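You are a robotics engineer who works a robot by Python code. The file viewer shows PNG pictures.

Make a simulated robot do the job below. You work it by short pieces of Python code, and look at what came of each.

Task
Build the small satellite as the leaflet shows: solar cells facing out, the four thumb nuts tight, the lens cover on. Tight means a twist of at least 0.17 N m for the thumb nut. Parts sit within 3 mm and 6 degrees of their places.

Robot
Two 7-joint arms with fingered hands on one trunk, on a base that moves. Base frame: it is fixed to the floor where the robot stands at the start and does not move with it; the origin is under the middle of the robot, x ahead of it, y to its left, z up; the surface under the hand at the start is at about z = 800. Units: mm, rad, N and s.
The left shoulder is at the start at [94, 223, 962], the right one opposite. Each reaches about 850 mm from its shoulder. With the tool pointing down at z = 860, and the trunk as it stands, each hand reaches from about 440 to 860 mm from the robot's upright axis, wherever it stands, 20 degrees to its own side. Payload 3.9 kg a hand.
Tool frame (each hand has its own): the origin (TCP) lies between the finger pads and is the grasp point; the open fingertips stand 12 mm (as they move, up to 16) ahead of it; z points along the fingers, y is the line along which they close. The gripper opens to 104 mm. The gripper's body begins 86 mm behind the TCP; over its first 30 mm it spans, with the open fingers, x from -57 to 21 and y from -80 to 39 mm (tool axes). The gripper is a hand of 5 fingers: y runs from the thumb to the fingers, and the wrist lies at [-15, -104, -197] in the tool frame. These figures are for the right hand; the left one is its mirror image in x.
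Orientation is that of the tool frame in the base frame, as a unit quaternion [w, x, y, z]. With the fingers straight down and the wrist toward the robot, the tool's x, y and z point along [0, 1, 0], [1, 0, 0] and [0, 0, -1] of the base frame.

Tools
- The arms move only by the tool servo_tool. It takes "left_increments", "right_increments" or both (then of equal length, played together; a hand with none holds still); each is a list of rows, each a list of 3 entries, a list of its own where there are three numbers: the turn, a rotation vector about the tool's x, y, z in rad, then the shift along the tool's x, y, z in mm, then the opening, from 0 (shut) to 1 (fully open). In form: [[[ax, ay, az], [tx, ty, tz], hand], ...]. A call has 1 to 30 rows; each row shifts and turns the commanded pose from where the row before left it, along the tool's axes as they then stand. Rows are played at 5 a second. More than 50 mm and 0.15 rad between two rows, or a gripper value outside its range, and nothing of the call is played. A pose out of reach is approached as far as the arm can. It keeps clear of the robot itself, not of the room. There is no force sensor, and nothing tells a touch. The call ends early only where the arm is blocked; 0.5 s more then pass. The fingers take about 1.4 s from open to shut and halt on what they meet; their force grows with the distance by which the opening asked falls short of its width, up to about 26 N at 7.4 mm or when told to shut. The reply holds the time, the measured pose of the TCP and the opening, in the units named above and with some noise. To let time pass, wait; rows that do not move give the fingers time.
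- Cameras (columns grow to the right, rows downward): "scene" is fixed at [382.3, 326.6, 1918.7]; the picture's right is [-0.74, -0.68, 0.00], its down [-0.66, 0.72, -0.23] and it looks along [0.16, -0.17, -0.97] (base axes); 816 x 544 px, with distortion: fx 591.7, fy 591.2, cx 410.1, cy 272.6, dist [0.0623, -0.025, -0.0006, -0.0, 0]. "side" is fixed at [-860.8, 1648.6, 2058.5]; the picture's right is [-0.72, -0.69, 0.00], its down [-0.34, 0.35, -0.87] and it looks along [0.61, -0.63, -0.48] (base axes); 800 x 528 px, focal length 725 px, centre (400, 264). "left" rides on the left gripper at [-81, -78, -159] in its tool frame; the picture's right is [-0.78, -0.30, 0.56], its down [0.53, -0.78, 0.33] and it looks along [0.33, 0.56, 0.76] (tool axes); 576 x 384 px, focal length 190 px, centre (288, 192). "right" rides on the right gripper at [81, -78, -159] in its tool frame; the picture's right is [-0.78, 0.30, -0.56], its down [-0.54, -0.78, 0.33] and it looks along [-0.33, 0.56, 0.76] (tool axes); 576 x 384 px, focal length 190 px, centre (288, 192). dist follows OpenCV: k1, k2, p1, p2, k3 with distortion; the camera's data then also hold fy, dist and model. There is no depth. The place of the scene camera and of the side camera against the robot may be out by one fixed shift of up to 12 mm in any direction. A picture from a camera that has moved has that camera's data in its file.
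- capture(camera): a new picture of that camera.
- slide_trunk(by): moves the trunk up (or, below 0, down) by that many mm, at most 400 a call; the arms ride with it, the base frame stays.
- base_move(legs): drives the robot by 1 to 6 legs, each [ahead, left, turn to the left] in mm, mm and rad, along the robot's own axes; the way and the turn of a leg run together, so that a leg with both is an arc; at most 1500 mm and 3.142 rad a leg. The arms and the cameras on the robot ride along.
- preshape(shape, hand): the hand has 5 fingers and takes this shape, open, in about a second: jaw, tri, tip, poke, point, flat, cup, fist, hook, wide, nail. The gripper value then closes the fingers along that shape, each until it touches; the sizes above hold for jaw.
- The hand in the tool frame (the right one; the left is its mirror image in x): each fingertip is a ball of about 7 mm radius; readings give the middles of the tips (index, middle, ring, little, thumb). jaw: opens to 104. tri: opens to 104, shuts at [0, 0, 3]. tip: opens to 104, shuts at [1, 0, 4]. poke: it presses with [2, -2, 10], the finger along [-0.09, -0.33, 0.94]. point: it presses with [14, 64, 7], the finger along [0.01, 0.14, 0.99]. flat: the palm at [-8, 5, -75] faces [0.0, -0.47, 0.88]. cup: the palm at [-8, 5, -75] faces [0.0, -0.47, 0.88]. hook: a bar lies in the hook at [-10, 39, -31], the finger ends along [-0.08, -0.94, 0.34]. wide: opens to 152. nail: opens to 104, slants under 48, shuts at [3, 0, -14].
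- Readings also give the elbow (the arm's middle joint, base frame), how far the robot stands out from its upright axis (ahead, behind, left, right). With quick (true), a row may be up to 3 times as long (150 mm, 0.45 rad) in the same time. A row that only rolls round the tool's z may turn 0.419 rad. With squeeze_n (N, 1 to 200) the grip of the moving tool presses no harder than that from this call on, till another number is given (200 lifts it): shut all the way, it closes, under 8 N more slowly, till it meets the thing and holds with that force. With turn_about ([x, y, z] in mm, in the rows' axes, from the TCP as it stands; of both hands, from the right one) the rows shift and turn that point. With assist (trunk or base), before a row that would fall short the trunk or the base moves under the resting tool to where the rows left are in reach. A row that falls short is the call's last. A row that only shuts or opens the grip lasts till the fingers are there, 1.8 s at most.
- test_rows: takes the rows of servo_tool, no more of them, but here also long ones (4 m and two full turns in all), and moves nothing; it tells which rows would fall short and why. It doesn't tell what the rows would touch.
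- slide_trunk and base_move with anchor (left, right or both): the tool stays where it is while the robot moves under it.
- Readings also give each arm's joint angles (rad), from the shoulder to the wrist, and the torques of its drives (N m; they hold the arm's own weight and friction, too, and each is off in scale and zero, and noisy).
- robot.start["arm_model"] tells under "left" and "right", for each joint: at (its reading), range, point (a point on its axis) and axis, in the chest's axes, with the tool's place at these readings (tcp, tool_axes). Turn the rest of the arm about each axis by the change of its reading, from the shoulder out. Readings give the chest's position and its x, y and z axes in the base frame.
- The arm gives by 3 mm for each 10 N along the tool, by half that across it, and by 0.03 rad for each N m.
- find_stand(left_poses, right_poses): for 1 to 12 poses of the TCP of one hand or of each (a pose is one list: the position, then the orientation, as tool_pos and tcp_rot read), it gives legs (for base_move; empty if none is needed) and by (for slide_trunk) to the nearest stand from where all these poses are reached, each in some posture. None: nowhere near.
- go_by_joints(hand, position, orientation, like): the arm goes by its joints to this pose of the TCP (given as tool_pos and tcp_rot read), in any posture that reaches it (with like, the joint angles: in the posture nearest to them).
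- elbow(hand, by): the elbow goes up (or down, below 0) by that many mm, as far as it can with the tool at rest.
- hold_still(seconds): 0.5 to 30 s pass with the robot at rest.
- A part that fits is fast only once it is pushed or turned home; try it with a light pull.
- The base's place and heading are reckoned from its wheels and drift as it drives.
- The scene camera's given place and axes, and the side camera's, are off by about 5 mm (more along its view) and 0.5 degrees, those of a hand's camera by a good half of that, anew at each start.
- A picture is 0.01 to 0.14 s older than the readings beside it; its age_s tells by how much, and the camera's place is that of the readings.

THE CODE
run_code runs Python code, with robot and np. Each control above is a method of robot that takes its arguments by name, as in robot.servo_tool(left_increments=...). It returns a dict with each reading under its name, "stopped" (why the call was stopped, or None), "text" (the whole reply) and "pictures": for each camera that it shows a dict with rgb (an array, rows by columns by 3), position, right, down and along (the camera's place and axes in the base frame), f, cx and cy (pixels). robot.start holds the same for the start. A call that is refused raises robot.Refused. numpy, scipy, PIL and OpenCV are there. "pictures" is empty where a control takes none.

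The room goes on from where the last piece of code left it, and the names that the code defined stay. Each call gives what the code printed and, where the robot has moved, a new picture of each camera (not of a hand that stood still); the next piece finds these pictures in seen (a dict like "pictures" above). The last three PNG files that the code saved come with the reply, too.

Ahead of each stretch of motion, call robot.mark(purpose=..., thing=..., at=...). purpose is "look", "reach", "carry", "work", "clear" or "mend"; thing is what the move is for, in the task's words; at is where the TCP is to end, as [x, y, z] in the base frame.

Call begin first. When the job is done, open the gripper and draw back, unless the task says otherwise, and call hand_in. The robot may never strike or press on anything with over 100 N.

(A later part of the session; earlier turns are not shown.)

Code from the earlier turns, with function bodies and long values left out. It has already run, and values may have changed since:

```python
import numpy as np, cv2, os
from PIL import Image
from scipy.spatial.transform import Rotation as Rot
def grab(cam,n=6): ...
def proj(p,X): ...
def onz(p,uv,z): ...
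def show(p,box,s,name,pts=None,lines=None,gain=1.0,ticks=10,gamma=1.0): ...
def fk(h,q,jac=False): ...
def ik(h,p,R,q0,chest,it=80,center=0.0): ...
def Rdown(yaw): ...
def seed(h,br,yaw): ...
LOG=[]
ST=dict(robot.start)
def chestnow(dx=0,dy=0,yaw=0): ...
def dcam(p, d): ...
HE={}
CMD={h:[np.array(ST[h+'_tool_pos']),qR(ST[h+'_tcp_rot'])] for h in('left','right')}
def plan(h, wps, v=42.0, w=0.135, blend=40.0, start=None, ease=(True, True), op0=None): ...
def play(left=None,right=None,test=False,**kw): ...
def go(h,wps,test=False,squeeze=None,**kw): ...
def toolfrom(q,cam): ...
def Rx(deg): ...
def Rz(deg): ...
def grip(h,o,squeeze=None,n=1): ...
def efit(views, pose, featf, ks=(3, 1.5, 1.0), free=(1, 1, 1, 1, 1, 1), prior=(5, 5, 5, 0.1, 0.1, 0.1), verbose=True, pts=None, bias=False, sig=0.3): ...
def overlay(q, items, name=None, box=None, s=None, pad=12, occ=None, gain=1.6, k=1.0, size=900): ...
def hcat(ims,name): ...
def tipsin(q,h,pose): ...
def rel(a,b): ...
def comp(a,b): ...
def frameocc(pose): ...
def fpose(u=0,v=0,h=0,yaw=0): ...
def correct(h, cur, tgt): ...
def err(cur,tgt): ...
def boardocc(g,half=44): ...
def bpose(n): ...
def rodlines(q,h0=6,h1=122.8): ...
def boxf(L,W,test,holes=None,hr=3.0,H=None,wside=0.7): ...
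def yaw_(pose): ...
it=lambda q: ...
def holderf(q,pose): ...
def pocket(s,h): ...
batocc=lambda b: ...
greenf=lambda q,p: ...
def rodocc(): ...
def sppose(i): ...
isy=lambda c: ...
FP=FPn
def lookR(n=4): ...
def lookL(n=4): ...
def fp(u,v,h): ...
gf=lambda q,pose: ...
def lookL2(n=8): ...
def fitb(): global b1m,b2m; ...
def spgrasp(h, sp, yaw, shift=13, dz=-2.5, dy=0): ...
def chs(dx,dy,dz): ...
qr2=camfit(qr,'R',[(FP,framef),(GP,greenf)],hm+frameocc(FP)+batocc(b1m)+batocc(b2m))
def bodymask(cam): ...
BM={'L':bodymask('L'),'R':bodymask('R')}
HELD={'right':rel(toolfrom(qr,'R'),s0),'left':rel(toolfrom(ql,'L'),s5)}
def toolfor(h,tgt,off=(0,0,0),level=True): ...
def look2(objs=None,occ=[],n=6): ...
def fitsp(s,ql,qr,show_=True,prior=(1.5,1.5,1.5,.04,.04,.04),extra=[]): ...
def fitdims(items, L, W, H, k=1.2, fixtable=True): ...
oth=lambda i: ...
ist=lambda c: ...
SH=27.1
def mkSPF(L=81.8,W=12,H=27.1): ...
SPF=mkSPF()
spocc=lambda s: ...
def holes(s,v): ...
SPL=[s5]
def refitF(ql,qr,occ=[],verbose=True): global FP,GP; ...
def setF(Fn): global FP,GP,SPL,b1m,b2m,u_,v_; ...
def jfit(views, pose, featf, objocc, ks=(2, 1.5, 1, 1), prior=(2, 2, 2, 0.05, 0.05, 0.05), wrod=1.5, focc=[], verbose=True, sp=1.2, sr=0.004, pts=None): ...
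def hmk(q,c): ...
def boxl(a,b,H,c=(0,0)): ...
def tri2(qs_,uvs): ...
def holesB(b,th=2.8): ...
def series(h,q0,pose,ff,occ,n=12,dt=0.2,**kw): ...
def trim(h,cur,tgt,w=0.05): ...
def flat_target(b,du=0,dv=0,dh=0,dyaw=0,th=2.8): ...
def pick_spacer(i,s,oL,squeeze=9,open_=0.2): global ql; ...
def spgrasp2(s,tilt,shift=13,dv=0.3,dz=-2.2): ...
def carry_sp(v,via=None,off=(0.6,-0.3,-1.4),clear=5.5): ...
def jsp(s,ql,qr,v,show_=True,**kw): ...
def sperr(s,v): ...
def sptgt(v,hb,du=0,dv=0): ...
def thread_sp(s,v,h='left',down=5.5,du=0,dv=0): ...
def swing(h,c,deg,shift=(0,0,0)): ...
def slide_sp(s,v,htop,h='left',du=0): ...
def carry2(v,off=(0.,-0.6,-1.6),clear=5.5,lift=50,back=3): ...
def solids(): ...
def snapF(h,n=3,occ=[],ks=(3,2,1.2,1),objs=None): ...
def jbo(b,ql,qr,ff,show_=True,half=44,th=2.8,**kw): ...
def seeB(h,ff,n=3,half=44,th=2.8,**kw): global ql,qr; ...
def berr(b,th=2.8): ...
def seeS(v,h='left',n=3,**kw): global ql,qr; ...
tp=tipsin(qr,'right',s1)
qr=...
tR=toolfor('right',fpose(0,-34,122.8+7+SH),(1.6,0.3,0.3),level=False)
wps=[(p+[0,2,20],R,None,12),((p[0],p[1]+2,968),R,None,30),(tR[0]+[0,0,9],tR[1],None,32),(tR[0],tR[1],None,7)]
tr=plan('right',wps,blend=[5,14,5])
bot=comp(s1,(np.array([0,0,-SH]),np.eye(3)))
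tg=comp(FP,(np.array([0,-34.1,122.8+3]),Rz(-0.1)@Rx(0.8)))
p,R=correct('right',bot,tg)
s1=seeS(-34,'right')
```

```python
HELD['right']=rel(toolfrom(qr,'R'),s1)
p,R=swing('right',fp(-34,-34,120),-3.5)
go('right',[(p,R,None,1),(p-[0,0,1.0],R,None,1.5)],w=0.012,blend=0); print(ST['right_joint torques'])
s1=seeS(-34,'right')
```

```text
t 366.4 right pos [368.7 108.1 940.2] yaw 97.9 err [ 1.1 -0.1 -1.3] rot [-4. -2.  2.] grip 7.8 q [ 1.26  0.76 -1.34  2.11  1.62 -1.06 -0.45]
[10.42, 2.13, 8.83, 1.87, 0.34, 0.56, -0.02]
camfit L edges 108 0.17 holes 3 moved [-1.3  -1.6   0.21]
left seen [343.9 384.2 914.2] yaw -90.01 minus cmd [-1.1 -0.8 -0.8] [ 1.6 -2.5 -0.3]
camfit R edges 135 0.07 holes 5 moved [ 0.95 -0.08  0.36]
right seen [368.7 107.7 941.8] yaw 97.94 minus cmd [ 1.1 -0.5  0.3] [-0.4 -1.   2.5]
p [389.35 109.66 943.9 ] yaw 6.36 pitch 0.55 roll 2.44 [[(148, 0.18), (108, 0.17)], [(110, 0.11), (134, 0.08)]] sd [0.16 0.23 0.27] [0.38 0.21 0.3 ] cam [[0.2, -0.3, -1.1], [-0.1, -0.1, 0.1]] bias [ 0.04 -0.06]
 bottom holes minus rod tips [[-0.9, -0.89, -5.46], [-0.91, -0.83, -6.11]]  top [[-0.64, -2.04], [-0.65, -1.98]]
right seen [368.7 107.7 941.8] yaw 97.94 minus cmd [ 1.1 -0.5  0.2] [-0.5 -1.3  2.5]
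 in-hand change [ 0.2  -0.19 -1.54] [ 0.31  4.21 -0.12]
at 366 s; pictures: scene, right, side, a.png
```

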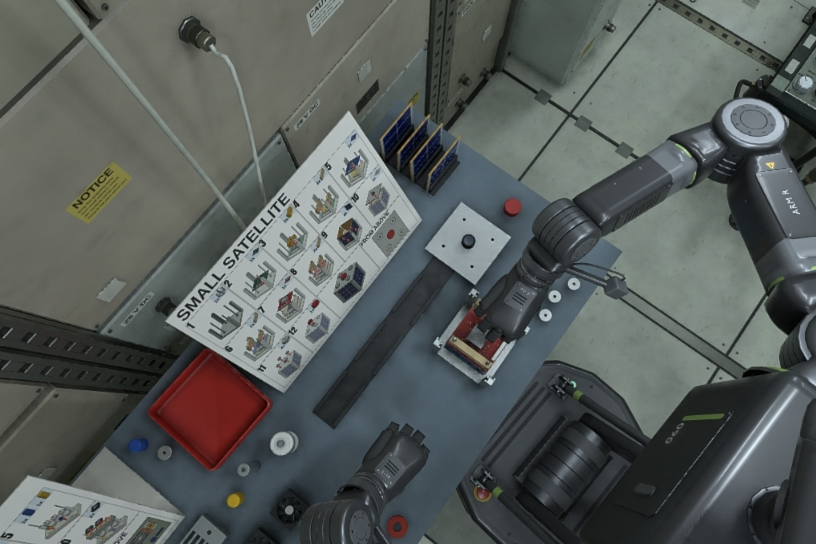

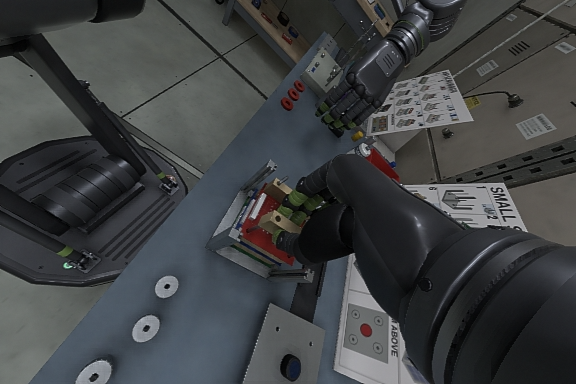

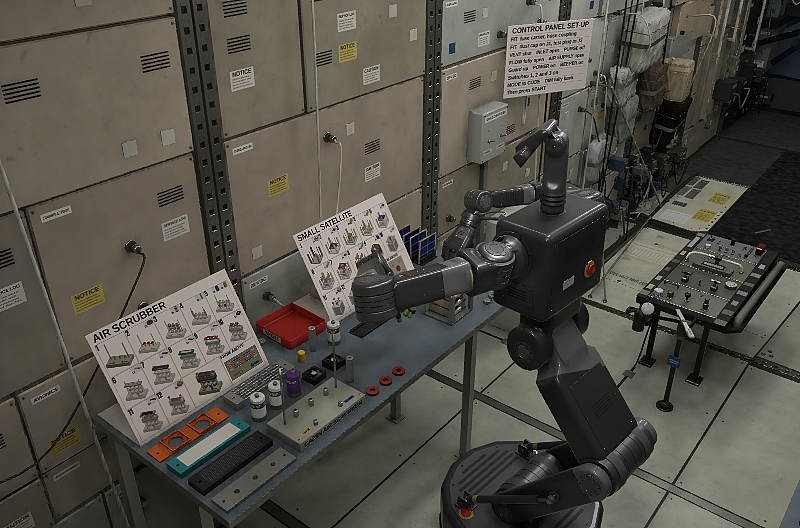

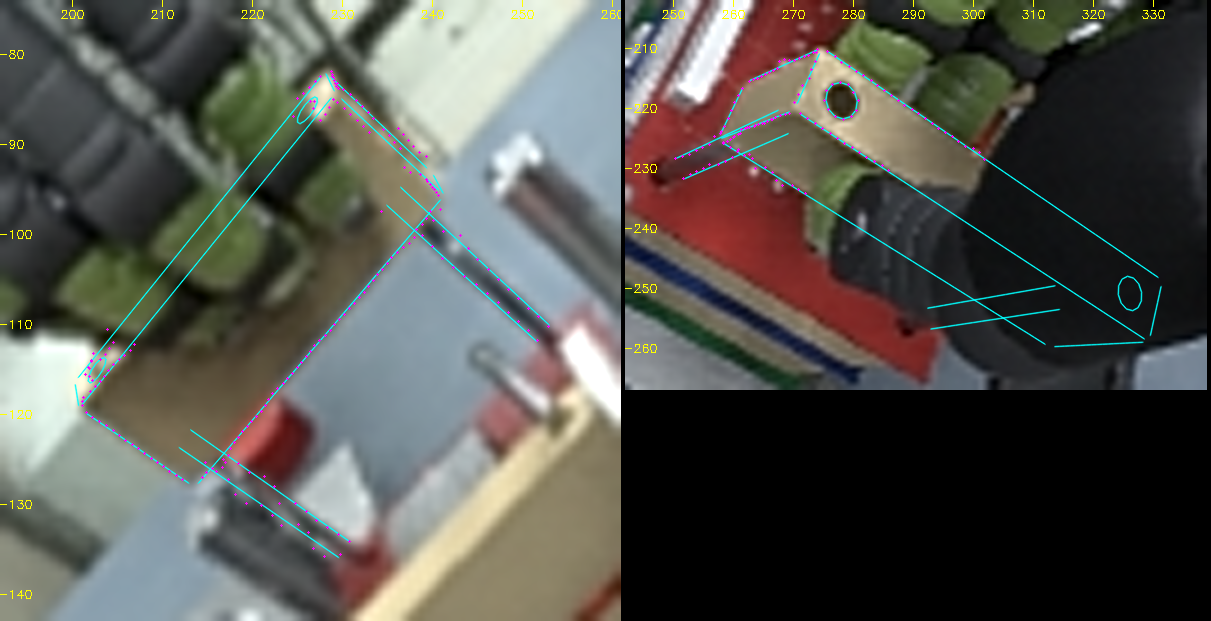

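```python
slide_sp(s1,-34,100.3+2.5,'right',du=-0.2)
robot.mark(purpose='clear',thing='spacer',at=[float(x) for x in CMD['right'][0]+[0,0,45]])
grip('right',0.19,200)
qr=snapF('right'); ql=snapF('left')
s1=efit([(qr,BM['R']+frameocc(FP))],fpose(0,-34,100.3),SPF,ks=(2.5,1.5,1),prior=(.3,.3,3,.01,.01,.01)); err(s1,fpose(0,-34,100.3))
SPL.append(fpose(0,-34,100.3))
qs=dcam(grab('scene',10),HE['S'])
c=proj(qs,np.array([715,-60,860.]))[0]
im1=show(qs,np.r_[c-[55,55],c+[55,55]].astype(int),7,None,gain=1.8)
c=proj(qr2,np.array([715,-60,860.]))[0]
im2=show(qr2,np.r_[c-[45,45],c+[45,45]].astype(int),8,None,gain=2.4)
hcat([im1,im2],'a.png')
```

```text
t 368.1 right pos [368.3 109.8 899.2] yaw 97.9 err [ 0.5 -0.3 -0.8] rot [-4. -0.  2.] grip 7.4 q [ 1.21  0.72 -1.4   2.08  1.5  -1.04 -0.45]
[10.61, 1.64, 9.06, 1.92, 0.06, 0.71, -0.03]
t 369.5 right pos [368.7 110.1 899.3] yaw 97.9 err [ 0.9 -0.  -0.7] rot [-4. -0.  2.] grip 19.0 q [ 1.21  0.72 -1.4   2.08  1.5  -1.04 -0.45]
[[5.0, 16.9, 4.5], [-10.9, 16.7, 4.1], [-27.3, 17.5, -0.3], [-42.2, 19.4, -12.0], [-0.3, -18.1, 3.5]]
camfit R edges 124 0.07 holes 3 moved [ 1.16 -0.52  0.71]
right seen [369.9 110.9 899.8] yaw 97.90 minus cmd [ 2.1  0.8 -0.2] [-1.9  0.5  2.4]
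camfit L edges 91 0.22 holes 3 moved [-0.84 -1.11  0.25]
left seen [344.3 384.6 914.3] yaw -90.08 minus cmd [-0.7 -0.4 -0.7] [ 1.4 -2.7 -1.3]
p [389.2  112.04 901.23] yaw 6.14 pitch 0.04 roll -0.27 n,med [(92, 0.09)] sd [0.16 0.26 0.46] [0.33 0.34 0.27] 
  error u,v,h [-0.54  0.38  1.12] rot deg [-0.27  0.04 -0.18]
at 369 s; pictures: scene, right, side, a.png
```

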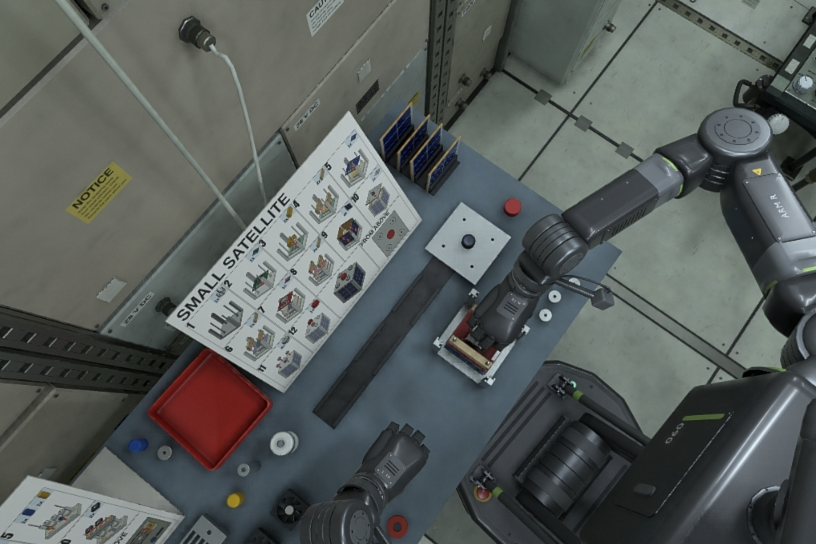

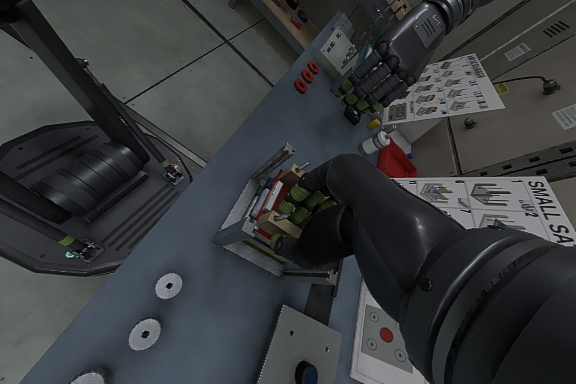

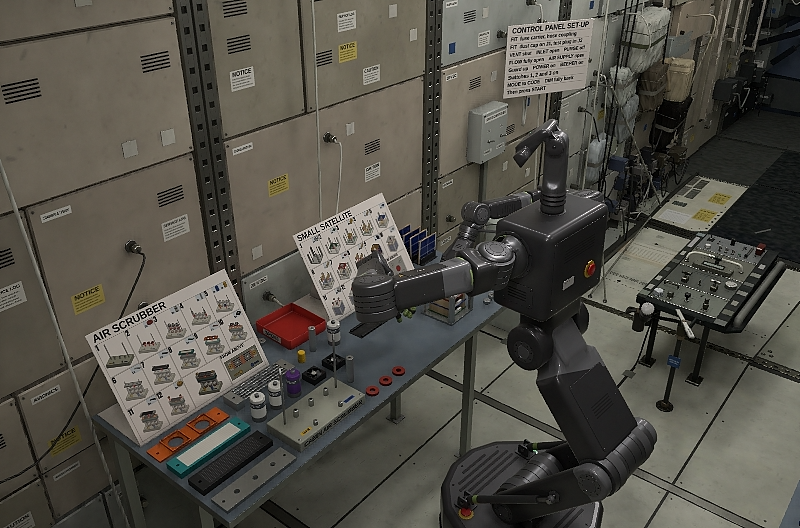

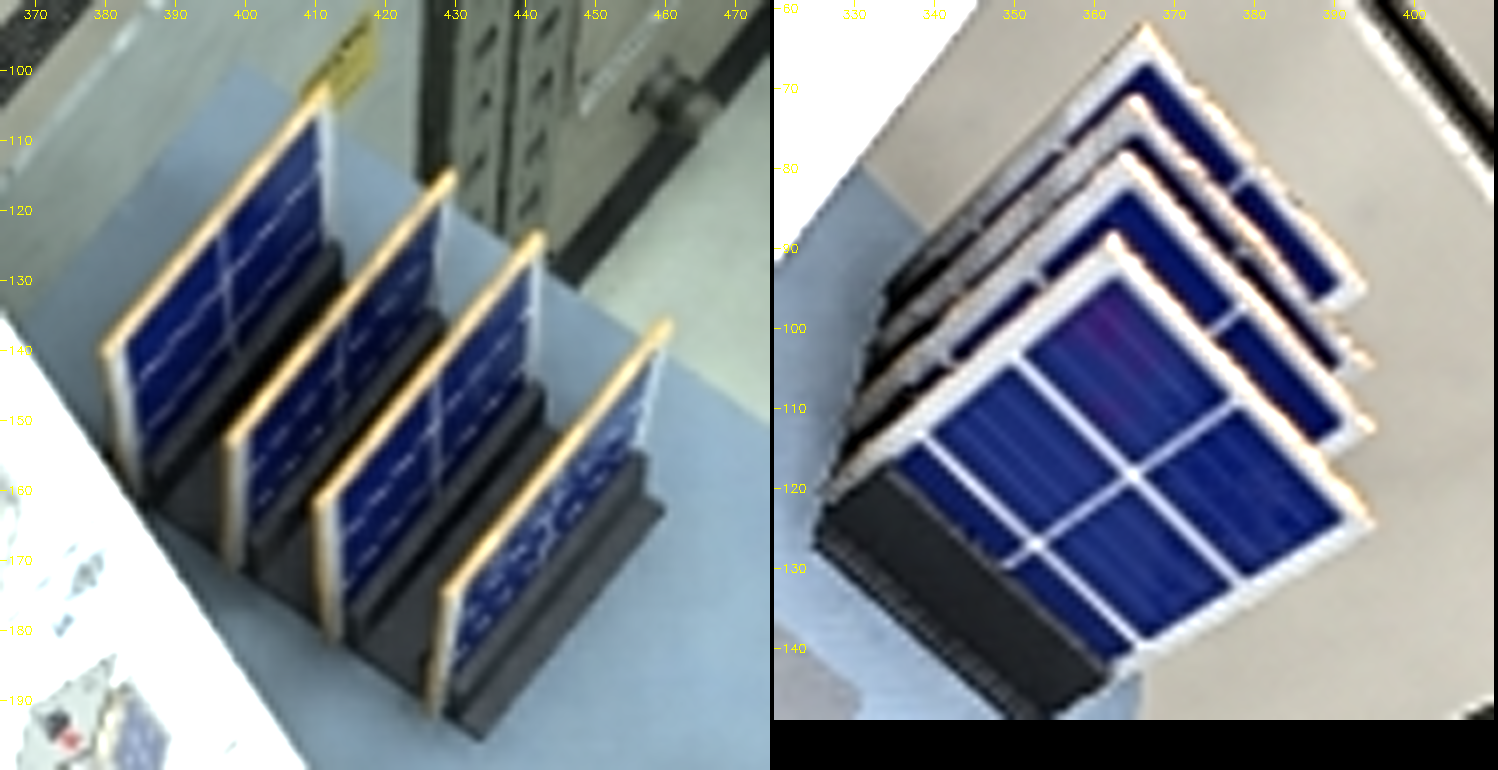

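```python
PC=[]
for a,b,c,d in(((429.5,174.5),(460,135.5),(362.3,88),(395,124.3)),((411,161),(442,123),(364,78),(395,112.3)),((398,152),(429.7,114.5),(365,70.8),(395,104.5)),((380,139.5),(411.5,102),(366.5,62.2),(394,95))):
    A=tri2([qs,qr2],[a,c]); B=tri2([qs,qr2],[b,d]); PC.append((A,B)); print(A.round(1),B.round(1),np.linalg.norm(A-B).round(1),np.degrees(np.arctan2(*(A-B)[[1,0]])).round(1))
print(onz(qs,(433.5,195.5),799.8),onz(qs,(460,163),803))
# the leaflet's right edge
for uv in((422,220),(350,112)): print(uv)
print(onz(qs,(422,220),800))
E=[onz(qs,(350,112),z).reshape(3) for z in(1000,1030,1060)]; print(E)
Image.fromarray(cv2.resize(qr2['rgb'],None,fx=2,fy=2,interpolation=cv2.INTER_CUBIC)).save('a.png')
```

```text
[652.6 -14.9 896. ] [ 663.4 -112.5  893.9] 98.3 96.3
[696.1 -12.2 894.8] [ 705.  -108.8  894.7] 97.0 95.3
[725.9  -8.9 895.2] [ 733.5 -105.7  895.6] 97.1 94.5
[767.7  -5.  895.4] [ 776.9 -102.2  894.1] 97.6 95.4
[641.91542118 -20.49176761 799.8       ] [ 648.33666661 -107.25671883  803.        ]
(422, 220)
(350, 112)
[624.1770949   33.19238423 800.        ]
[array([ 800.05551172,   26.55607145, 1000.        ]), array([ 786.38600878,   36.48829078, 1030.        ]), array([ 772.71650583,   46.4205101 , 1060.        ])]
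at 369 s; pictures: a.png
```

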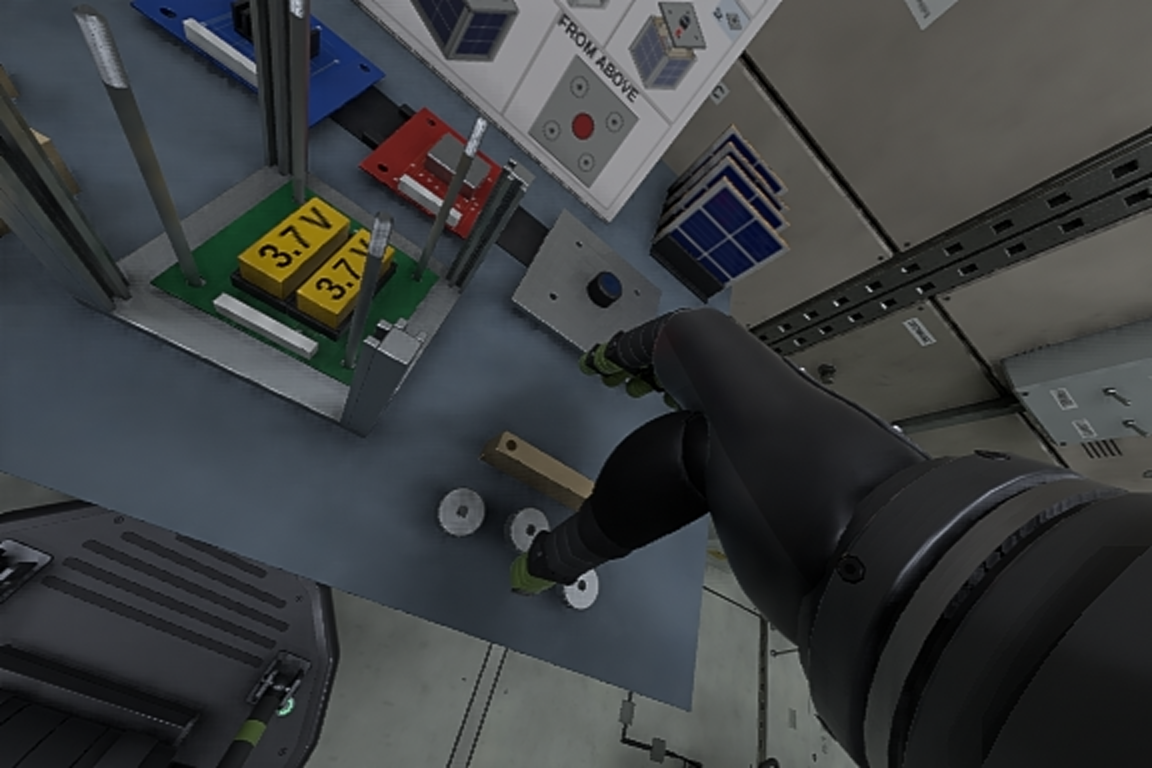

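```python
def chst(dx,dy,hd,dz):
    D=Rz(hd); b=np.array([40.2,148.7,0]); return (b+[dx,dy,dz]+D@(np.array(ST['chest position'])-b),D@np.array(ST['chest axes']).T)
def margR(h,br,p,R,yaw,ch,hd=0):
    q,e,mg,P=ik(h,np.array(p,float),R,seed(h,br,yaw-hd),ch,it=40,center=0.3)
    return (round(float(mg),2) if e<2 else -1)
PT=[np.array(x) for x in((658,-63.7,895),(700.5,-60.5,895),(729.7,-57.3,895),(772.3,-53.6,895))]
sides={'near':(fp(-55.3,0,0),6.3),'right':(fp(0,-55.3,0),96.3),'far':(fp(55.3,0,0),186.3),'left':(fp(0,55.3,0),-83.7)}
def evalstand(h,br,st,what):
    ch=chst(*st); o=[]
    for w in what:
        if w in sides:
            c,y=sides[w]; y=y if not(h=='left' and y>90) else y-360
            o.append(min(margR(h,br,c+[0,0,z],Rdown(y),y,ch,st[2]) for z in(112,200)))
        elif isinstance(w,int): o.append(min(margR(h,br,PT[w]+[0,0,z],Rdown(5.4),5.4,ch,st[2]) for z in(-2,40)))
        else: o.append(margR(h,br,w[0],Rdown(w[1]),w[1],ch,st[2]))
    return o
print('now R B',evalstand('right','B',(0,0,0,0),['near','right','far','left',0,1,2,3]))
print('now R A',evalstand('right','A',(0,0,0,0),['near','right','far','left',0,1,2,3]))
print(ST['stands out'])
for hd in(-12,-25):
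  for dx in(-60,-20):
    for dy in(-80,0,80):
        print((dx,dy,hd),evalstand('right','B',(dx,dy,hd,0),['near','right','far','left',0,1,2,3]))
```

```text
now R B [0.07, 0.48, 0.11, -1, 0.94, 0.98, 0.88, 0.52]
now R A [0.07, -1, -1, 0.13, 0.7, 0.56, 0.44, 0.13]
[402.0, 369.0, 612.0, 492.0]
(-60, -80, -12) [0.34, 0.59, -1, -1, 0.37, -1, -1, -1]
(-60, 0, -12) [0.36, 0.69, -1, -1, 0.52, -1, -1, -1]
(-60, 80, -12) [0.22, 0.63, 0.0, 0.15, 0.52, -1, -1, -1]
(-20, -80, -12) [0.3, 0.64, -1, -1, 0.55, 0.35, -1, -1]
(-20, 0, -12) [0.24, 0.73, 0.0, 0.0, 0.7, 0.5, -1, -1]
(-20, 80, -12) [0.09, 0.67, 0.0, 0.03, 0.81, 0.49, -1, -1]
(-60, -80, -25) [0.17, 0.3, -1, -1, -1, -1, -1, -1]
(-60, 0, -25) [0.42, 0.48, -1, -1, -1, -1, -1, -1]
(-60, 80, -25) [0.38, 0.56, -1, -1, -1, -1, -1, -1]
(-20, -80, -25) [0.16, 0.38, -1, -1, 0.11, -1, -1, -1]
(-20, 0, -25) [0.37, 0.57, -1, -1, 0.25, -1, -1, -1]
(-20, 80, -25) [0.24, 0.6, -1, 0.0, 0.29, -1, -1, -1]
at 369 s; pictures: none, as the robot has not moved
```

```python
import inspect
import types,dis
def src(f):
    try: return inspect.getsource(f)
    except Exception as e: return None
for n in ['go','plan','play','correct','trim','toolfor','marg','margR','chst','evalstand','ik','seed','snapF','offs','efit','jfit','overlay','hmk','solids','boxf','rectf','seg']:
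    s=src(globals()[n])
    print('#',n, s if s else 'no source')
```

```text
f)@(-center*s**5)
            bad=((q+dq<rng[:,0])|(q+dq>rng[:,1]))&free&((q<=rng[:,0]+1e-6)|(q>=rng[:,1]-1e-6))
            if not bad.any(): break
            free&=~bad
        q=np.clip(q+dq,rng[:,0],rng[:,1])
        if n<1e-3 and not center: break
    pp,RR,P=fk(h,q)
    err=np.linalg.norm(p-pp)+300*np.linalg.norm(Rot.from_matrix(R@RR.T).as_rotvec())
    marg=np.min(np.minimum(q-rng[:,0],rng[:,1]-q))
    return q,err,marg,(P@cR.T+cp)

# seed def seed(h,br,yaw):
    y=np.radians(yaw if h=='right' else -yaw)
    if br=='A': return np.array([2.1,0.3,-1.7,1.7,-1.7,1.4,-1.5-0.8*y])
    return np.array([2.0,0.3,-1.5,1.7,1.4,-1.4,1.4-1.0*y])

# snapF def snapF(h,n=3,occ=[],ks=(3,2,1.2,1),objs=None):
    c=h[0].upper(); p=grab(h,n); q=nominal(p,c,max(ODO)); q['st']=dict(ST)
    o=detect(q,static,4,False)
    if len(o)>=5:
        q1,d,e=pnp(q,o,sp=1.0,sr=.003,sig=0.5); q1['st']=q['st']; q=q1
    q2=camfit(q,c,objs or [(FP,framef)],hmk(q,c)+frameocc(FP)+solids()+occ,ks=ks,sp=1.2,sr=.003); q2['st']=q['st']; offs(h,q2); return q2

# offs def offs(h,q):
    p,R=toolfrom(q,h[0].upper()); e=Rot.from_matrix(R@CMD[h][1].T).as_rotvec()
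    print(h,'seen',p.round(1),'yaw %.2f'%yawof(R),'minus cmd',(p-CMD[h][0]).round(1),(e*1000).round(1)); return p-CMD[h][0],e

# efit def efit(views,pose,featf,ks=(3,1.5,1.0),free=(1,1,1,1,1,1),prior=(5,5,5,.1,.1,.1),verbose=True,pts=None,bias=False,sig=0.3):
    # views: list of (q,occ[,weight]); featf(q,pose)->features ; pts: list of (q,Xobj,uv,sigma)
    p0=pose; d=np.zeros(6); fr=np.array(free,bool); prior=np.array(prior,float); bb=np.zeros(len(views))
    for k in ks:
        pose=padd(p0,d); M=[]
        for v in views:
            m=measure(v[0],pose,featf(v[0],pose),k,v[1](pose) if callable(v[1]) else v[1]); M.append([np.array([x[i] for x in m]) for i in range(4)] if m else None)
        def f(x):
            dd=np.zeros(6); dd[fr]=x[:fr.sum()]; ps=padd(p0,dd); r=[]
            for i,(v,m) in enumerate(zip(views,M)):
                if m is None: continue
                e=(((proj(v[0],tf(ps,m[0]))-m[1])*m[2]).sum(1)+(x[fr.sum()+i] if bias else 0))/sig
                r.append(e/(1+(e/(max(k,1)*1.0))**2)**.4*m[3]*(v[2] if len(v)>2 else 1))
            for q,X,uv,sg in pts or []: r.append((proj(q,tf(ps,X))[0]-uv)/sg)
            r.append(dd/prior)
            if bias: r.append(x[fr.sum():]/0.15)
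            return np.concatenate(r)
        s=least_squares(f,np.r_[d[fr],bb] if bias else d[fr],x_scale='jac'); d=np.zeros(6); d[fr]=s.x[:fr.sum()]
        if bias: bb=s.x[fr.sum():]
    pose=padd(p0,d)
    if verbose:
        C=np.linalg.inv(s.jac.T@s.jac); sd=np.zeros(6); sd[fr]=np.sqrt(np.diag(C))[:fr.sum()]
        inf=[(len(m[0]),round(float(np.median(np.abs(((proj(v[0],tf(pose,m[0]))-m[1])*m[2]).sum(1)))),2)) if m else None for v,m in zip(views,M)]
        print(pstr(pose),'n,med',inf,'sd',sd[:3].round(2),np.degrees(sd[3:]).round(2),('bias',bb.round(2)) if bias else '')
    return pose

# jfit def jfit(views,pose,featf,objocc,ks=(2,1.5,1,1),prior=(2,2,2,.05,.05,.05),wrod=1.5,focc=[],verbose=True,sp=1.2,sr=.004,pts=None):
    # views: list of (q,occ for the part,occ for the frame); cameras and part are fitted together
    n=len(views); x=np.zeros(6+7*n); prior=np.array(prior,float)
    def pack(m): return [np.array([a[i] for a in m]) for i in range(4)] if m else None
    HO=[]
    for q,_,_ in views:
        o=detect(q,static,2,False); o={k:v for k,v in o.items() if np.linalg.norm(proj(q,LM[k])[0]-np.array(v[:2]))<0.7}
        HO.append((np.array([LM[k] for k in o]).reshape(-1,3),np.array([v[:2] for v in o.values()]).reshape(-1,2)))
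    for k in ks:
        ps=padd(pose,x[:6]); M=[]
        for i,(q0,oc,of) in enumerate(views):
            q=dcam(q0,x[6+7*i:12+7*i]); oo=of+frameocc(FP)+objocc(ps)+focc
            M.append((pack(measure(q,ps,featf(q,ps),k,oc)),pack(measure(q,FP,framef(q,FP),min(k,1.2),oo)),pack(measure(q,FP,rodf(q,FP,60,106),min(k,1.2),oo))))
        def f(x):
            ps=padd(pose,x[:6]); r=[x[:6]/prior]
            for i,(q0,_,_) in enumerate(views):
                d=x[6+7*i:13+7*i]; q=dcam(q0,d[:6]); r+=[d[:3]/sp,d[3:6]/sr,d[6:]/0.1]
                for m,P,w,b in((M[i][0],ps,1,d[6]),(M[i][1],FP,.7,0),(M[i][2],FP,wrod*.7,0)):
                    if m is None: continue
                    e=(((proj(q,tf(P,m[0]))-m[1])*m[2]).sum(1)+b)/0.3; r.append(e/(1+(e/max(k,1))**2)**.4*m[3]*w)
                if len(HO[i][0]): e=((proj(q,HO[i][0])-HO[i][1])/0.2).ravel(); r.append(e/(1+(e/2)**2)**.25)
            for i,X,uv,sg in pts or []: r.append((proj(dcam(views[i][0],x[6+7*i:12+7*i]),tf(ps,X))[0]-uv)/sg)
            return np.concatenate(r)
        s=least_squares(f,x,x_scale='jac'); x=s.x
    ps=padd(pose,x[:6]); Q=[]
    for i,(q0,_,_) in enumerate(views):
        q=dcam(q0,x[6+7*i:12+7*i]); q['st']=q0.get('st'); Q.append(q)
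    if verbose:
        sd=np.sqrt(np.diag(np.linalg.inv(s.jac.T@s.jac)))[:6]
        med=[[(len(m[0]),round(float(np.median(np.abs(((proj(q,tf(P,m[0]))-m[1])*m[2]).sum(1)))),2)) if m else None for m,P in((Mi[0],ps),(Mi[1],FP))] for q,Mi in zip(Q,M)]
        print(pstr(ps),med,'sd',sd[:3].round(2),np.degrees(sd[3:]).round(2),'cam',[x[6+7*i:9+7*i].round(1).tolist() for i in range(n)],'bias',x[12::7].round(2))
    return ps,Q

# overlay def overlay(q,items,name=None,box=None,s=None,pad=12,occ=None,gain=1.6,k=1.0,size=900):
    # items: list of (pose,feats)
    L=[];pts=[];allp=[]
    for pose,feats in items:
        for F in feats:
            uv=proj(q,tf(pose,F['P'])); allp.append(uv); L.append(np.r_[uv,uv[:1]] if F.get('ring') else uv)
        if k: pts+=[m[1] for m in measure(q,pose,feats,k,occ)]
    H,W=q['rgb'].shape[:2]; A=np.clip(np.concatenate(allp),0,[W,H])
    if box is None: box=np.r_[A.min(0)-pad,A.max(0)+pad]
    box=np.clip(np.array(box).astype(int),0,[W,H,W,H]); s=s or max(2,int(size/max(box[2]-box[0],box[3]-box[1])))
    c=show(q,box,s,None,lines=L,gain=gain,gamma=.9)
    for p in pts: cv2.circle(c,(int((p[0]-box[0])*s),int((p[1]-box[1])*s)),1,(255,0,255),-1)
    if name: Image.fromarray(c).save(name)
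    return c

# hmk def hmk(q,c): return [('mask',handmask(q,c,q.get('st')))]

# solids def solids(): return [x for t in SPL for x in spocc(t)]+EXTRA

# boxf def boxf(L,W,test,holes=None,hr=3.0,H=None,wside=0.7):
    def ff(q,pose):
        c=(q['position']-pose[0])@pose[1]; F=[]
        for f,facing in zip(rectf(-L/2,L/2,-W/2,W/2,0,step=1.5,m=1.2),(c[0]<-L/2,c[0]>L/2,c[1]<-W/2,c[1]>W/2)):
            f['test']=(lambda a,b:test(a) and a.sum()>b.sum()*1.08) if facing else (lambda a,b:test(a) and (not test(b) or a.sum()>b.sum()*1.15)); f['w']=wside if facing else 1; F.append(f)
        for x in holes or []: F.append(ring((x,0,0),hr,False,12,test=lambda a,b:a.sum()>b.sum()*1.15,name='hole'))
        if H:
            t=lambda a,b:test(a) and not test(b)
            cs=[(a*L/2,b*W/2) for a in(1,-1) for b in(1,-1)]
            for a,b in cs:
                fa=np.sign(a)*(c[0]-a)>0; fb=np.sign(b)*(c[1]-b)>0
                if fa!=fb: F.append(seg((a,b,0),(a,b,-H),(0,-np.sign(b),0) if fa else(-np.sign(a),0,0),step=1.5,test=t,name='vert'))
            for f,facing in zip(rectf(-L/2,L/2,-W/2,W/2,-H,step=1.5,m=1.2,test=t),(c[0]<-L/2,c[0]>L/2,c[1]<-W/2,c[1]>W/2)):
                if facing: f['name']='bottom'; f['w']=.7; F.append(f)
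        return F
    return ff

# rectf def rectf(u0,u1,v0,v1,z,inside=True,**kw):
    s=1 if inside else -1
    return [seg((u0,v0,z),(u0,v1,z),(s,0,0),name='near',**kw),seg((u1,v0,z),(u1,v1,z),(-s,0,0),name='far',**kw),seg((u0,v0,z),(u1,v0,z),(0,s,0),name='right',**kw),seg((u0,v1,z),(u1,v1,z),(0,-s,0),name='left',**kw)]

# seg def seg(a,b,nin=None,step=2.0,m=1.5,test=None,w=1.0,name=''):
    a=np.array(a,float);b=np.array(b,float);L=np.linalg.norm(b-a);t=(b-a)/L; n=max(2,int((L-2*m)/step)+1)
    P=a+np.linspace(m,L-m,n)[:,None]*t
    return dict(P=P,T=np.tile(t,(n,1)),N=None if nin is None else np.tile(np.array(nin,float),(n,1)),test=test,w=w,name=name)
at 369 s; pictures: none, as the robot has not moved
```

```python
from PIL import Image
ps=grab('scene'); Image.fromarray(np.clip(ps['rgb'],0,255).astype(np.uint8)).resize((1632,1088),Image.LANCZOS).save('scene.png')
pl=grab('left',3); Image.fromarray(np.clip(pl['rgb'],0,255).astype(np.uint8)).resize((1152,768),Image.LANCZOS).save('l.png')
pr=grab('right',3); Image.fromarray(np.clip(pr['rgb'],0,255).astype(np.uint8)).resize((1152,768),Image.LANCZOS).save('r.png')
print(ST['text'])
```

```text
t: 369.5
left_tool_pos: [343.4, 385.5, 912.8]
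left_tcp_rot: [0.0, 1.0, -0.001, 0.001]
left_grip_width: 21.2
left_shape: jaw
left_fingertips: [[-5.2, 17.2, 3.9], [11.6, 17.1, 3.1], [27.8, 17.0, -0.2], [43.0, 18.8, -11.9], [0.8, -18.1, 2.9]]
left_joint angles: [1.813, 1.356, -2.068, 2.171, 1.997, -0.881, -1.025]
left_joint torques: [7.14, -3.04, 6.06, 0.44, 0.5, 0.47, -0.01]
left_elbow: [142.1, 688.4, 1191.6]
right_tool_pos: [368.7, 110.1, 899.3]
right_tcp_rot: [0.012, -0.069, 0.998, -0.01]
right_grip_width: 19.0
right_shape: jaw
right_fingertips: [[5.0, 16.9, 4.5], [-10.9, 16.7, 4.1], [-27.3, 17.5, -0.3], [-42.2, 19.4, -12.0], [-0.3, -18.1, 3.5]]
right_joint angles: [1.21, 0.723, -1.405, 2.077, 1.503, -1.042, -0.452]
right_joint torques: [10.39, 1.65, 8.76, 2.36, 0.27, 0.52, -0.01]
right_elbow: [298.6, -274.1, 1086.5]
right joints allow a turn about the tool's z of: [1.745, -3.142]
trunk travel left (down, up): [-298.0, 93.0]
robot x, y, heading: [40.2, 148.7, 0.001]
stands out: [402.0, 369.0, 612.0, 492.0]
chest position: [19.9, 148.5, 1185.9]
chest axes: [[0.9994, 0.0025, -0.0342], [-0.0026, 1.0, -0.0009], [0.0342, 0.001, 0.9994]]
at 369 s; pictures: scene.png, l.png, r.png
```

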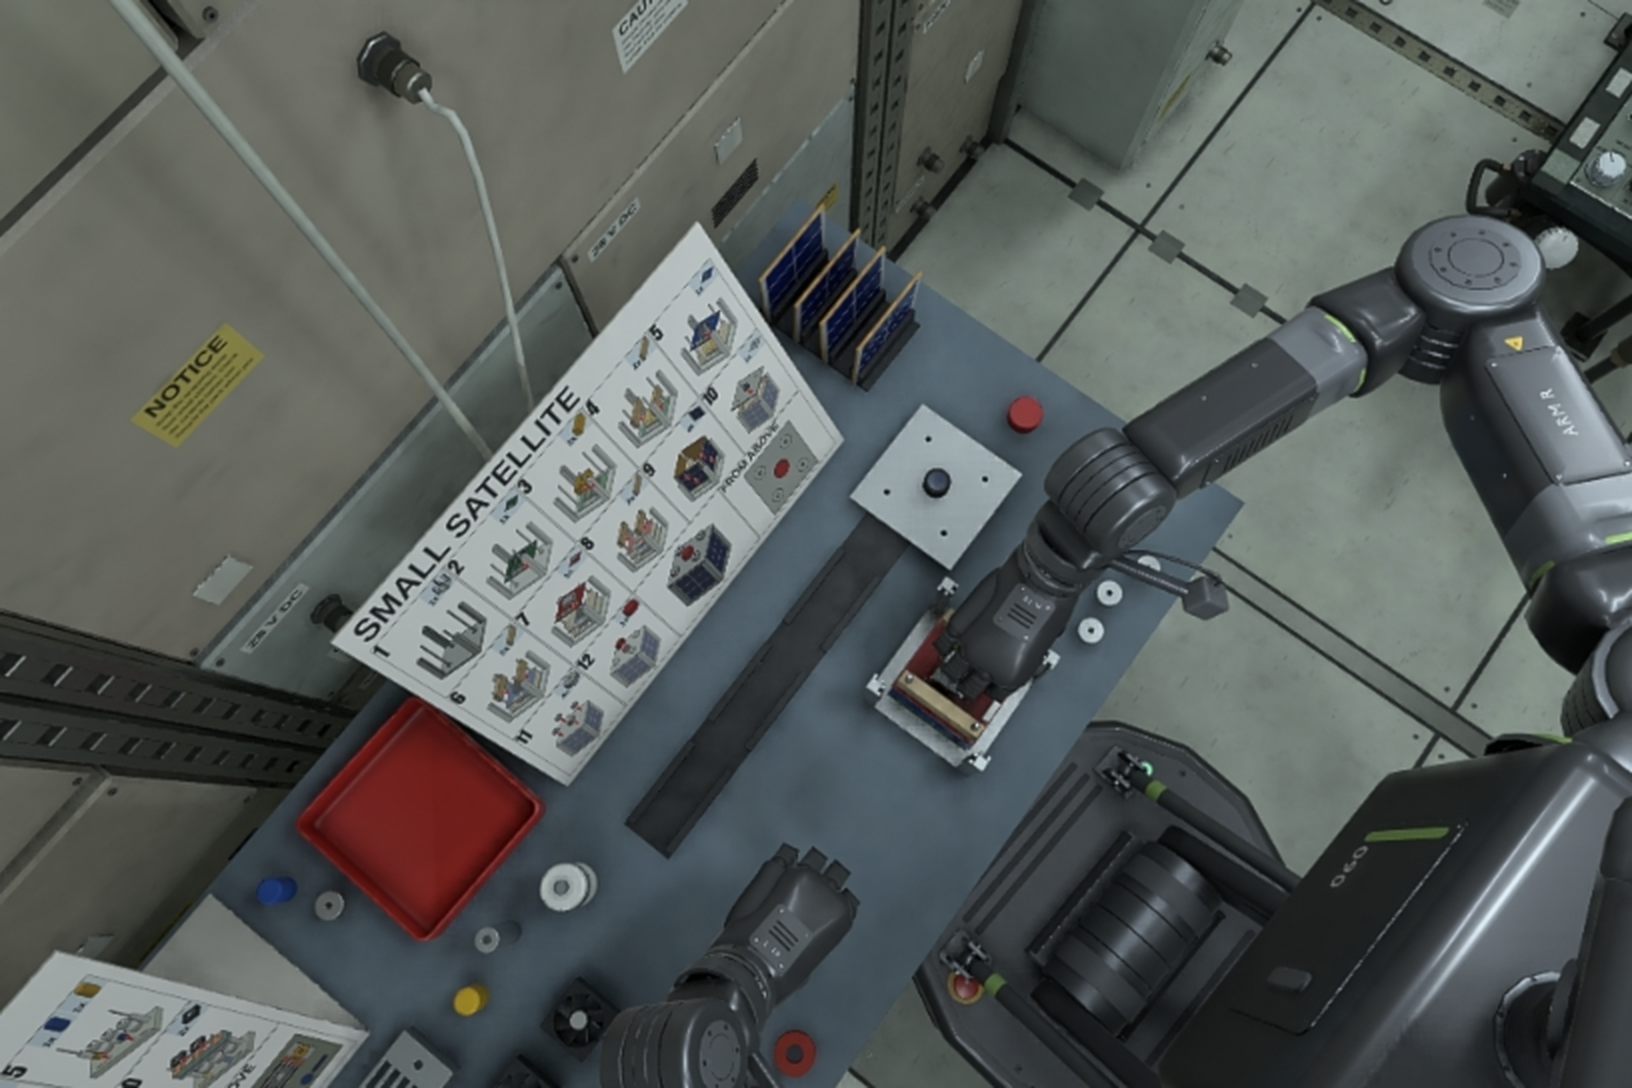

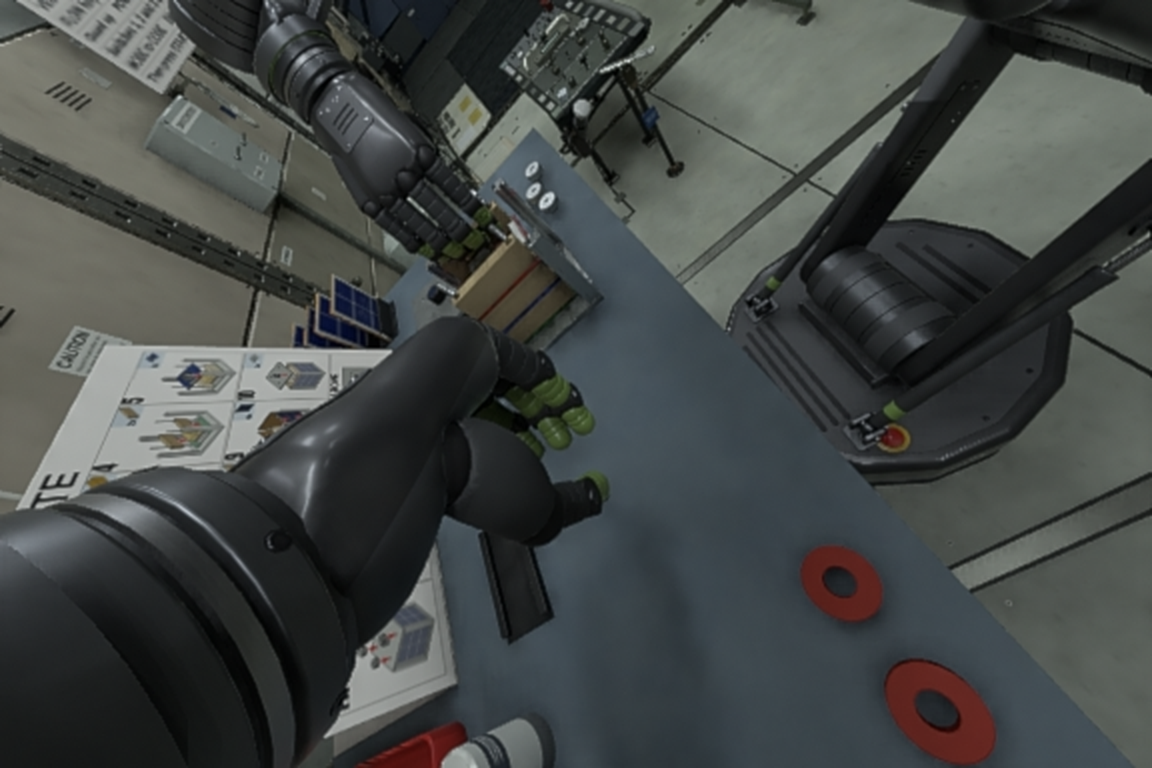

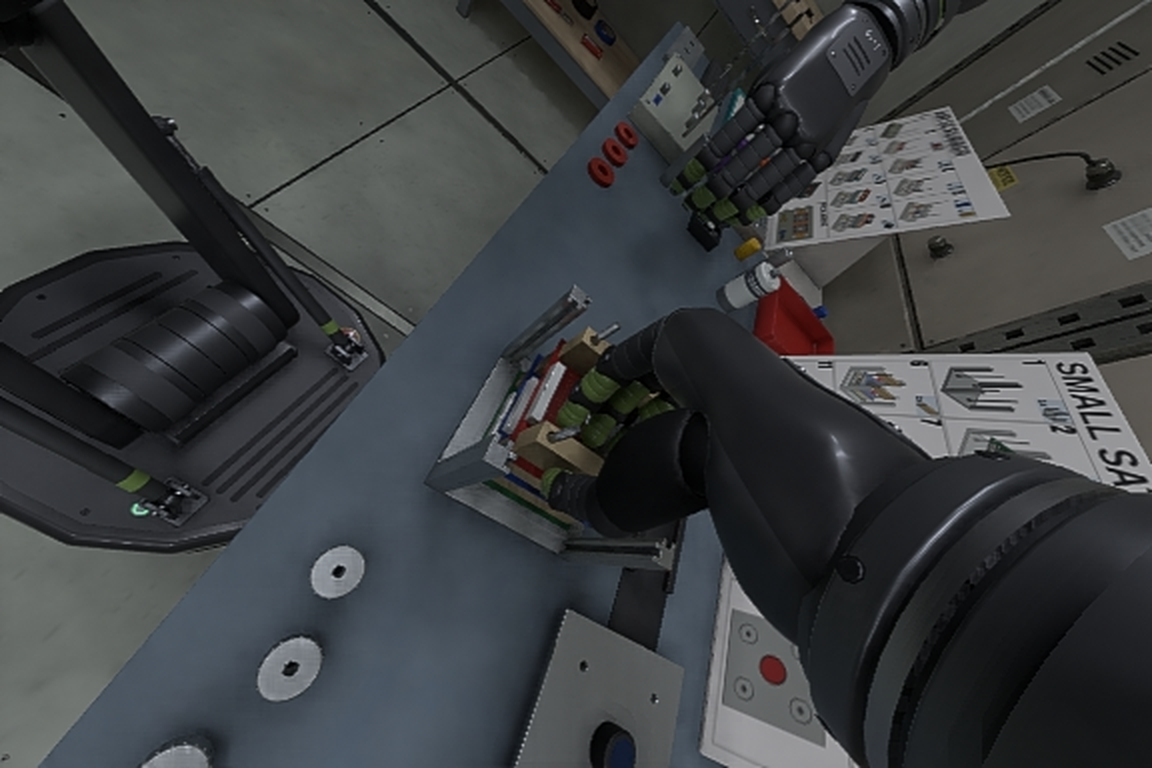

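```python
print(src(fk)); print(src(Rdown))
am=robot.start['arm_model']
print(am['left'] if len(str(am['left']))<3000 else list(am['left']))
ch=chestnow()
for br in 'AB':
    print(br,'left arm here',evalstand('left',br,(0,0,0,0),['near','right','far','left',0,1,2,3]))
for roll in (0,15,30,45):
  for dy in (0,20):
    R=Rz(5.4)@Rx(-roll)@Rdown(0)
    print(roll,dy,(R@[15,-104,-197]).round(),[ [margR('left',br,PT[0]+[0,dy,z],R,5.4,ch) for z in(-2,40)] for br in 'AB'])
```

```text
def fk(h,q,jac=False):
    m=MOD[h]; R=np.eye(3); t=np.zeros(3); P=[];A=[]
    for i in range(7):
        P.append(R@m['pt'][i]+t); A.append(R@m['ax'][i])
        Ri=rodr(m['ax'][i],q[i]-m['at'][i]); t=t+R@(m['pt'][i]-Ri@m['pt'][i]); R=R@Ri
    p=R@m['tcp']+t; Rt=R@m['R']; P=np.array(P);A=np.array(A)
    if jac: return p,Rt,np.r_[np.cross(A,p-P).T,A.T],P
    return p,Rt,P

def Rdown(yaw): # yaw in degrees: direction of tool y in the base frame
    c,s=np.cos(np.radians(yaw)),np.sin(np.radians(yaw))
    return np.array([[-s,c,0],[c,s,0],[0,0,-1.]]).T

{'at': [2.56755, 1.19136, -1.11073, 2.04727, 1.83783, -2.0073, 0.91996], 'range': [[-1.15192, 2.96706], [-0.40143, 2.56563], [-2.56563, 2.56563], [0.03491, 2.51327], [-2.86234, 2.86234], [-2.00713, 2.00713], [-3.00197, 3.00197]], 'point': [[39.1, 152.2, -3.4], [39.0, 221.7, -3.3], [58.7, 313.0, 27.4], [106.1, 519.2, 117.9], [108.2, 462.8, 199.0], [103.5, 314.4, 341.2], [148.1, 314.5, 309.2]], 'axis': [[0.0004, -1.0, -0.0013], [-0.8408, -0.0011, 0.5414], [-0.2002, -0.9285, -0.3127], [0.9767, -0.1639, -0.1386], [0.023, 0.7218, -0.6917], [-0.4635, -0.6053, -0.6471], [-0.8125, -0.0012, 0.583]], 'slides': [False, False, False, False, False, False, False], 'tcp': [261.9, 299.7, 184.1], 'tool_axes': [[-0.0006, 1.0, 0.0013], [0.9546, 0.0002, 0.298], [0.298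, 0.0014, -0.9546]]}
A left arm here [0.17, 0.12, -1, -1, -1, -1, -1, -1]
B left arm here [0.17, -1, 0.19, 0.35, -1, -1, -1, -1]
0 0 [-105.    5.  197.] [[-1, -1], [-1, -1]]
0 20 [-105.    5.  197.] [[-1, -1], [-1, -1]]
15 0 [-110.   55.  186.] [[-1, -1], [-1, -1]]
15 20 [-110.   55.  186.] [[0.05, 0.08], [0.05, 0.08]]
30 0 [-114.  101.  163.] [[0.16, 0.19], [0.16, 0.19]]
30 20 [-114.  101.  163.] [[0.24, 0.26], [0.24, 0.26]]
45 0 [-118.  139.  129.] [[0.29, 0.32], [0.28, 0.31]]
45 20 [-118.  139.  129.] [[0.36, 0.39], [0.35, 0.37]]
at 369 s; pictures: none, as the robot has not moved
```

```python
seenS={}
for r in LOG:
    for h in('left','right'):
        if h+'_shape' in r:
            k=(h,r[h+'_shape'],round(r[h+'_grip_width']/10))
            seenS[k]=(r[h+'_grip_width'],r[h+'_fingertips'])
for k in sorted(seenS):
    if k[1]!='jaw' or k[2]<3: print(k,seenS[k])
for st in [(0,0,-10,0),(0,0,-15,0),(0,0,-20,0),(0,-60,-5,0),(0,-100,0,0),(0,-150,0,0),(0,-200,0,0),(-20,-200,0,0),(-20,-150,0,0)]:
    print(st,'L',evalstand('left','B',st,['near','far','left',0,1,2,3]),'R',evalstand('right','B',st,['near','right','far',0,1,2,3]))
```

```text
('left', 'jaw', 1) (6.9, [[-6.2, 11.6, 5.2], [10.9, 11.7, 3.6], [28.3, 12.3, 0.2], [43.2, 8.0, -12.3], [0.7, -13.3, 3.4]])
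('left', 'jaw', 2) (21.2, [[-5.2, 17.2, 3.9], [11.6, 17.1, 3.1], [27.8, 17.0, -0.2], [43.0, 18.8, -11.9], [0.8, -18.1, 2.9]])
('left', 'nail', 0) (4.5, [[-3.8, 10.4, -13.7], [8.9, -3.5, -47.4], [24.4, -7.2, -55.7], [37.3, -7.9, -62.4], [-2.8, -9.7, -14.8]])
('left', 'nail', 1) (13.6, [[-2.7, 14.1, -14.6], [8.5, -1.8, -59.5], [25.0, -3.1, -64.3], [37.0, -4.9, -71.0], [-3.1, -15.2, -14.8]])
('left', 'nail', 2) (22.5, [[-1.6, 18.8, -12.5], [8.5, -2.8, -58.4], [25.0, -4.4, -65.6], [37.1, -6.6, -70.9], [-2.3, -21.4, -13.7]])
('left', 'nail', 3) (25.2, [[-2.3, 19.4, -13.8], [8.5, -2.8, -58.4], [25.9, -5.0, -65.1], [37.1, -6.6, -70.9], [-2.4, -20.9, -15.5]])
('left', 'nail', 4) (36.6, [[-0.6, 25.9, -14.0], [8.9, -3.8, -48.1], [25.2, -5.9, -56.2], [36.8, -8.0, -61.4], [-1.6, -25.8, -13.7]])
('left', 'nail', 9) (87.8, [[0.5, 51.4, 4.0], [9.6, -3.9, -47.2], [25.0, -7.1, -56.0], [36.8, -8.0, -61.4], [0.4, -52.3, 2.0]])
('left', 'nail', 10) (97.7, [[-0.4, 57.8, 1.8], [8.7, -4.3, -47.1], [25.0, -7.6, -55.0], [36.1, -8.7, -62.3], [0.0, -59.3, 1.8]])
('right', 'jaw', 1) (7.4, [[6.5, 10.7, 5.5], [-11.3, 10.9, 4.3], [-27.3, 9.7, 0.1], [-42.8, 7.2, -11.9], [0.7, -14.0, 3.6]])
('right', 'jaw', 2) (19.0, [[5.0, 16.9, 4.5], [-10.9, 16.7, 4.1], [-27.3, 17.5, -0.3], [-42.2, 19.4, -12.0], [-0.3, -18.1, 3.5]])
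('right', 'nail', 0) (3.5, [[4.8, 3.8, -17.3], [-8.0, -4.0, -49.0], [-25.2, -6.9, -57.0], [-36.9, -8.6, -63.4], [3.4, -8.4, -18.2]])
('right', 'nail', 1) (14.2, [[3.0, 14.9, -13.7], [-9.2, -3.4, -57.8], [-24.6, -4.2, -65.6], [-36.6, -5.1, -71.0], [3.7, -14.2, -15.4]])
('right', 'nail', 2) (22.9, [[1.6, 19.5, -13.2], [-8.6, -3.9, -48.2], [-25.3, -6.8, -56.5], [-36.9, -7.2, -63.1], [1.9, -19.3, -14.7]])
('right', 'nail', 3) (31.9, [[2.5, 22.9, -13.9], [-8.5, -2.9, -59.4], [-24.6, -3.3, -64.7], [-36.5, -6.3, -70.5], [2.3, -23.0, -14.4]])
('right', 'nail', 4) (44.1, [[0.9, 29.0, -13.3], [-9.3, -3.3, -47.5], [-24.8, -8.2, -57.3], [-36.6, -8.2, -65.1], [1.7, -31.3, -14.7]])
('right', 'nail', 8) (81.3, [[-0.3, 47.5, 3.4], [-8.8, -3.9, -46.6], [-24.6, -7.7, -54.5], [-36.0, -7.7, -61.8], [0.0, -50.2, 3.5]])
('right', 'nail', 9) (90.9, [[0.0, 59.4, 1.5], [-8.9, -4.2, -47.2], [-24.5, -8.0, -55.1], [-36.2, -8.6, -61.8], [-0.2, -59.7, 1.2]])
('right', 'nail', 10) (95.4, [[0.0, 54.1, 4.4], [-8.1, -3.4, -47.3], [-25.2, -6.5, -56.0], [-36.2, -8.2, -61.5], [0.6, -55.4, 3.2]])
(0, 0, -10, 0) L [0.08, 0.25, 0.21, 0.0, -1, -1, -1] R [0.17, 0.63, 0.03, 0.82, 0.67, 0.52, -1]
(0, 0, -15, 0) L [0.03, 0.27, 0.14, 0.21, -1, -1, -1] R [0.21, 0.71, 0.0, 0.68, 0.5, 0.09, -1]
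(0, 0, -20, 0) L [-1, 0.3, 0.07, 0.37, 0.25, -1, -1] R [0.26, 0.72, -1, 0.53, 0.29, -1, -1]
(0, -60, -5, 0) L [-1, 0.21, 0.26, 0.16, -1, -1, -1] R [0.28, 0.61, 0.03, 0.84, 0.72, 0.6, -1]
(0, -100, 0, 0) L [-1, 0.17, 0.33, 0.18, -1, -1, -1] R [0.33, 0.59, 0.04, 0.86, 0.78, 0.68, 0.38]
(0, -150, 0, 0) L [-1, 0.15, 0.37, 0.36, 0.24, -1, -1] R [0.2, 0.69, -1, 0.77, 0.66, 0.55, -1]
(0, -200, 0, 0) L [-1, 0.12, 0.43, 0.51, 0.41, 0.3, -1] R [0.08, 0.56, -1, 0.63, 0.52, 0.41, -1]
(-20, -200, 0, 0) L [-1, 0.09, 0.5, 0.47, 0.34, -1, -1] R [0.11, 0.55, -1, 0.59, 0.45, 0.28, -1]
(-20, -150, 0, 0) L [-1, 0.12, 0.44, 0.31, 0.1, -1, -1] R [0.24, 0.7, -1, 0.72, 0.59, 0.46, -1]
at 369 s; pictures: none, as the robot has not moved
```

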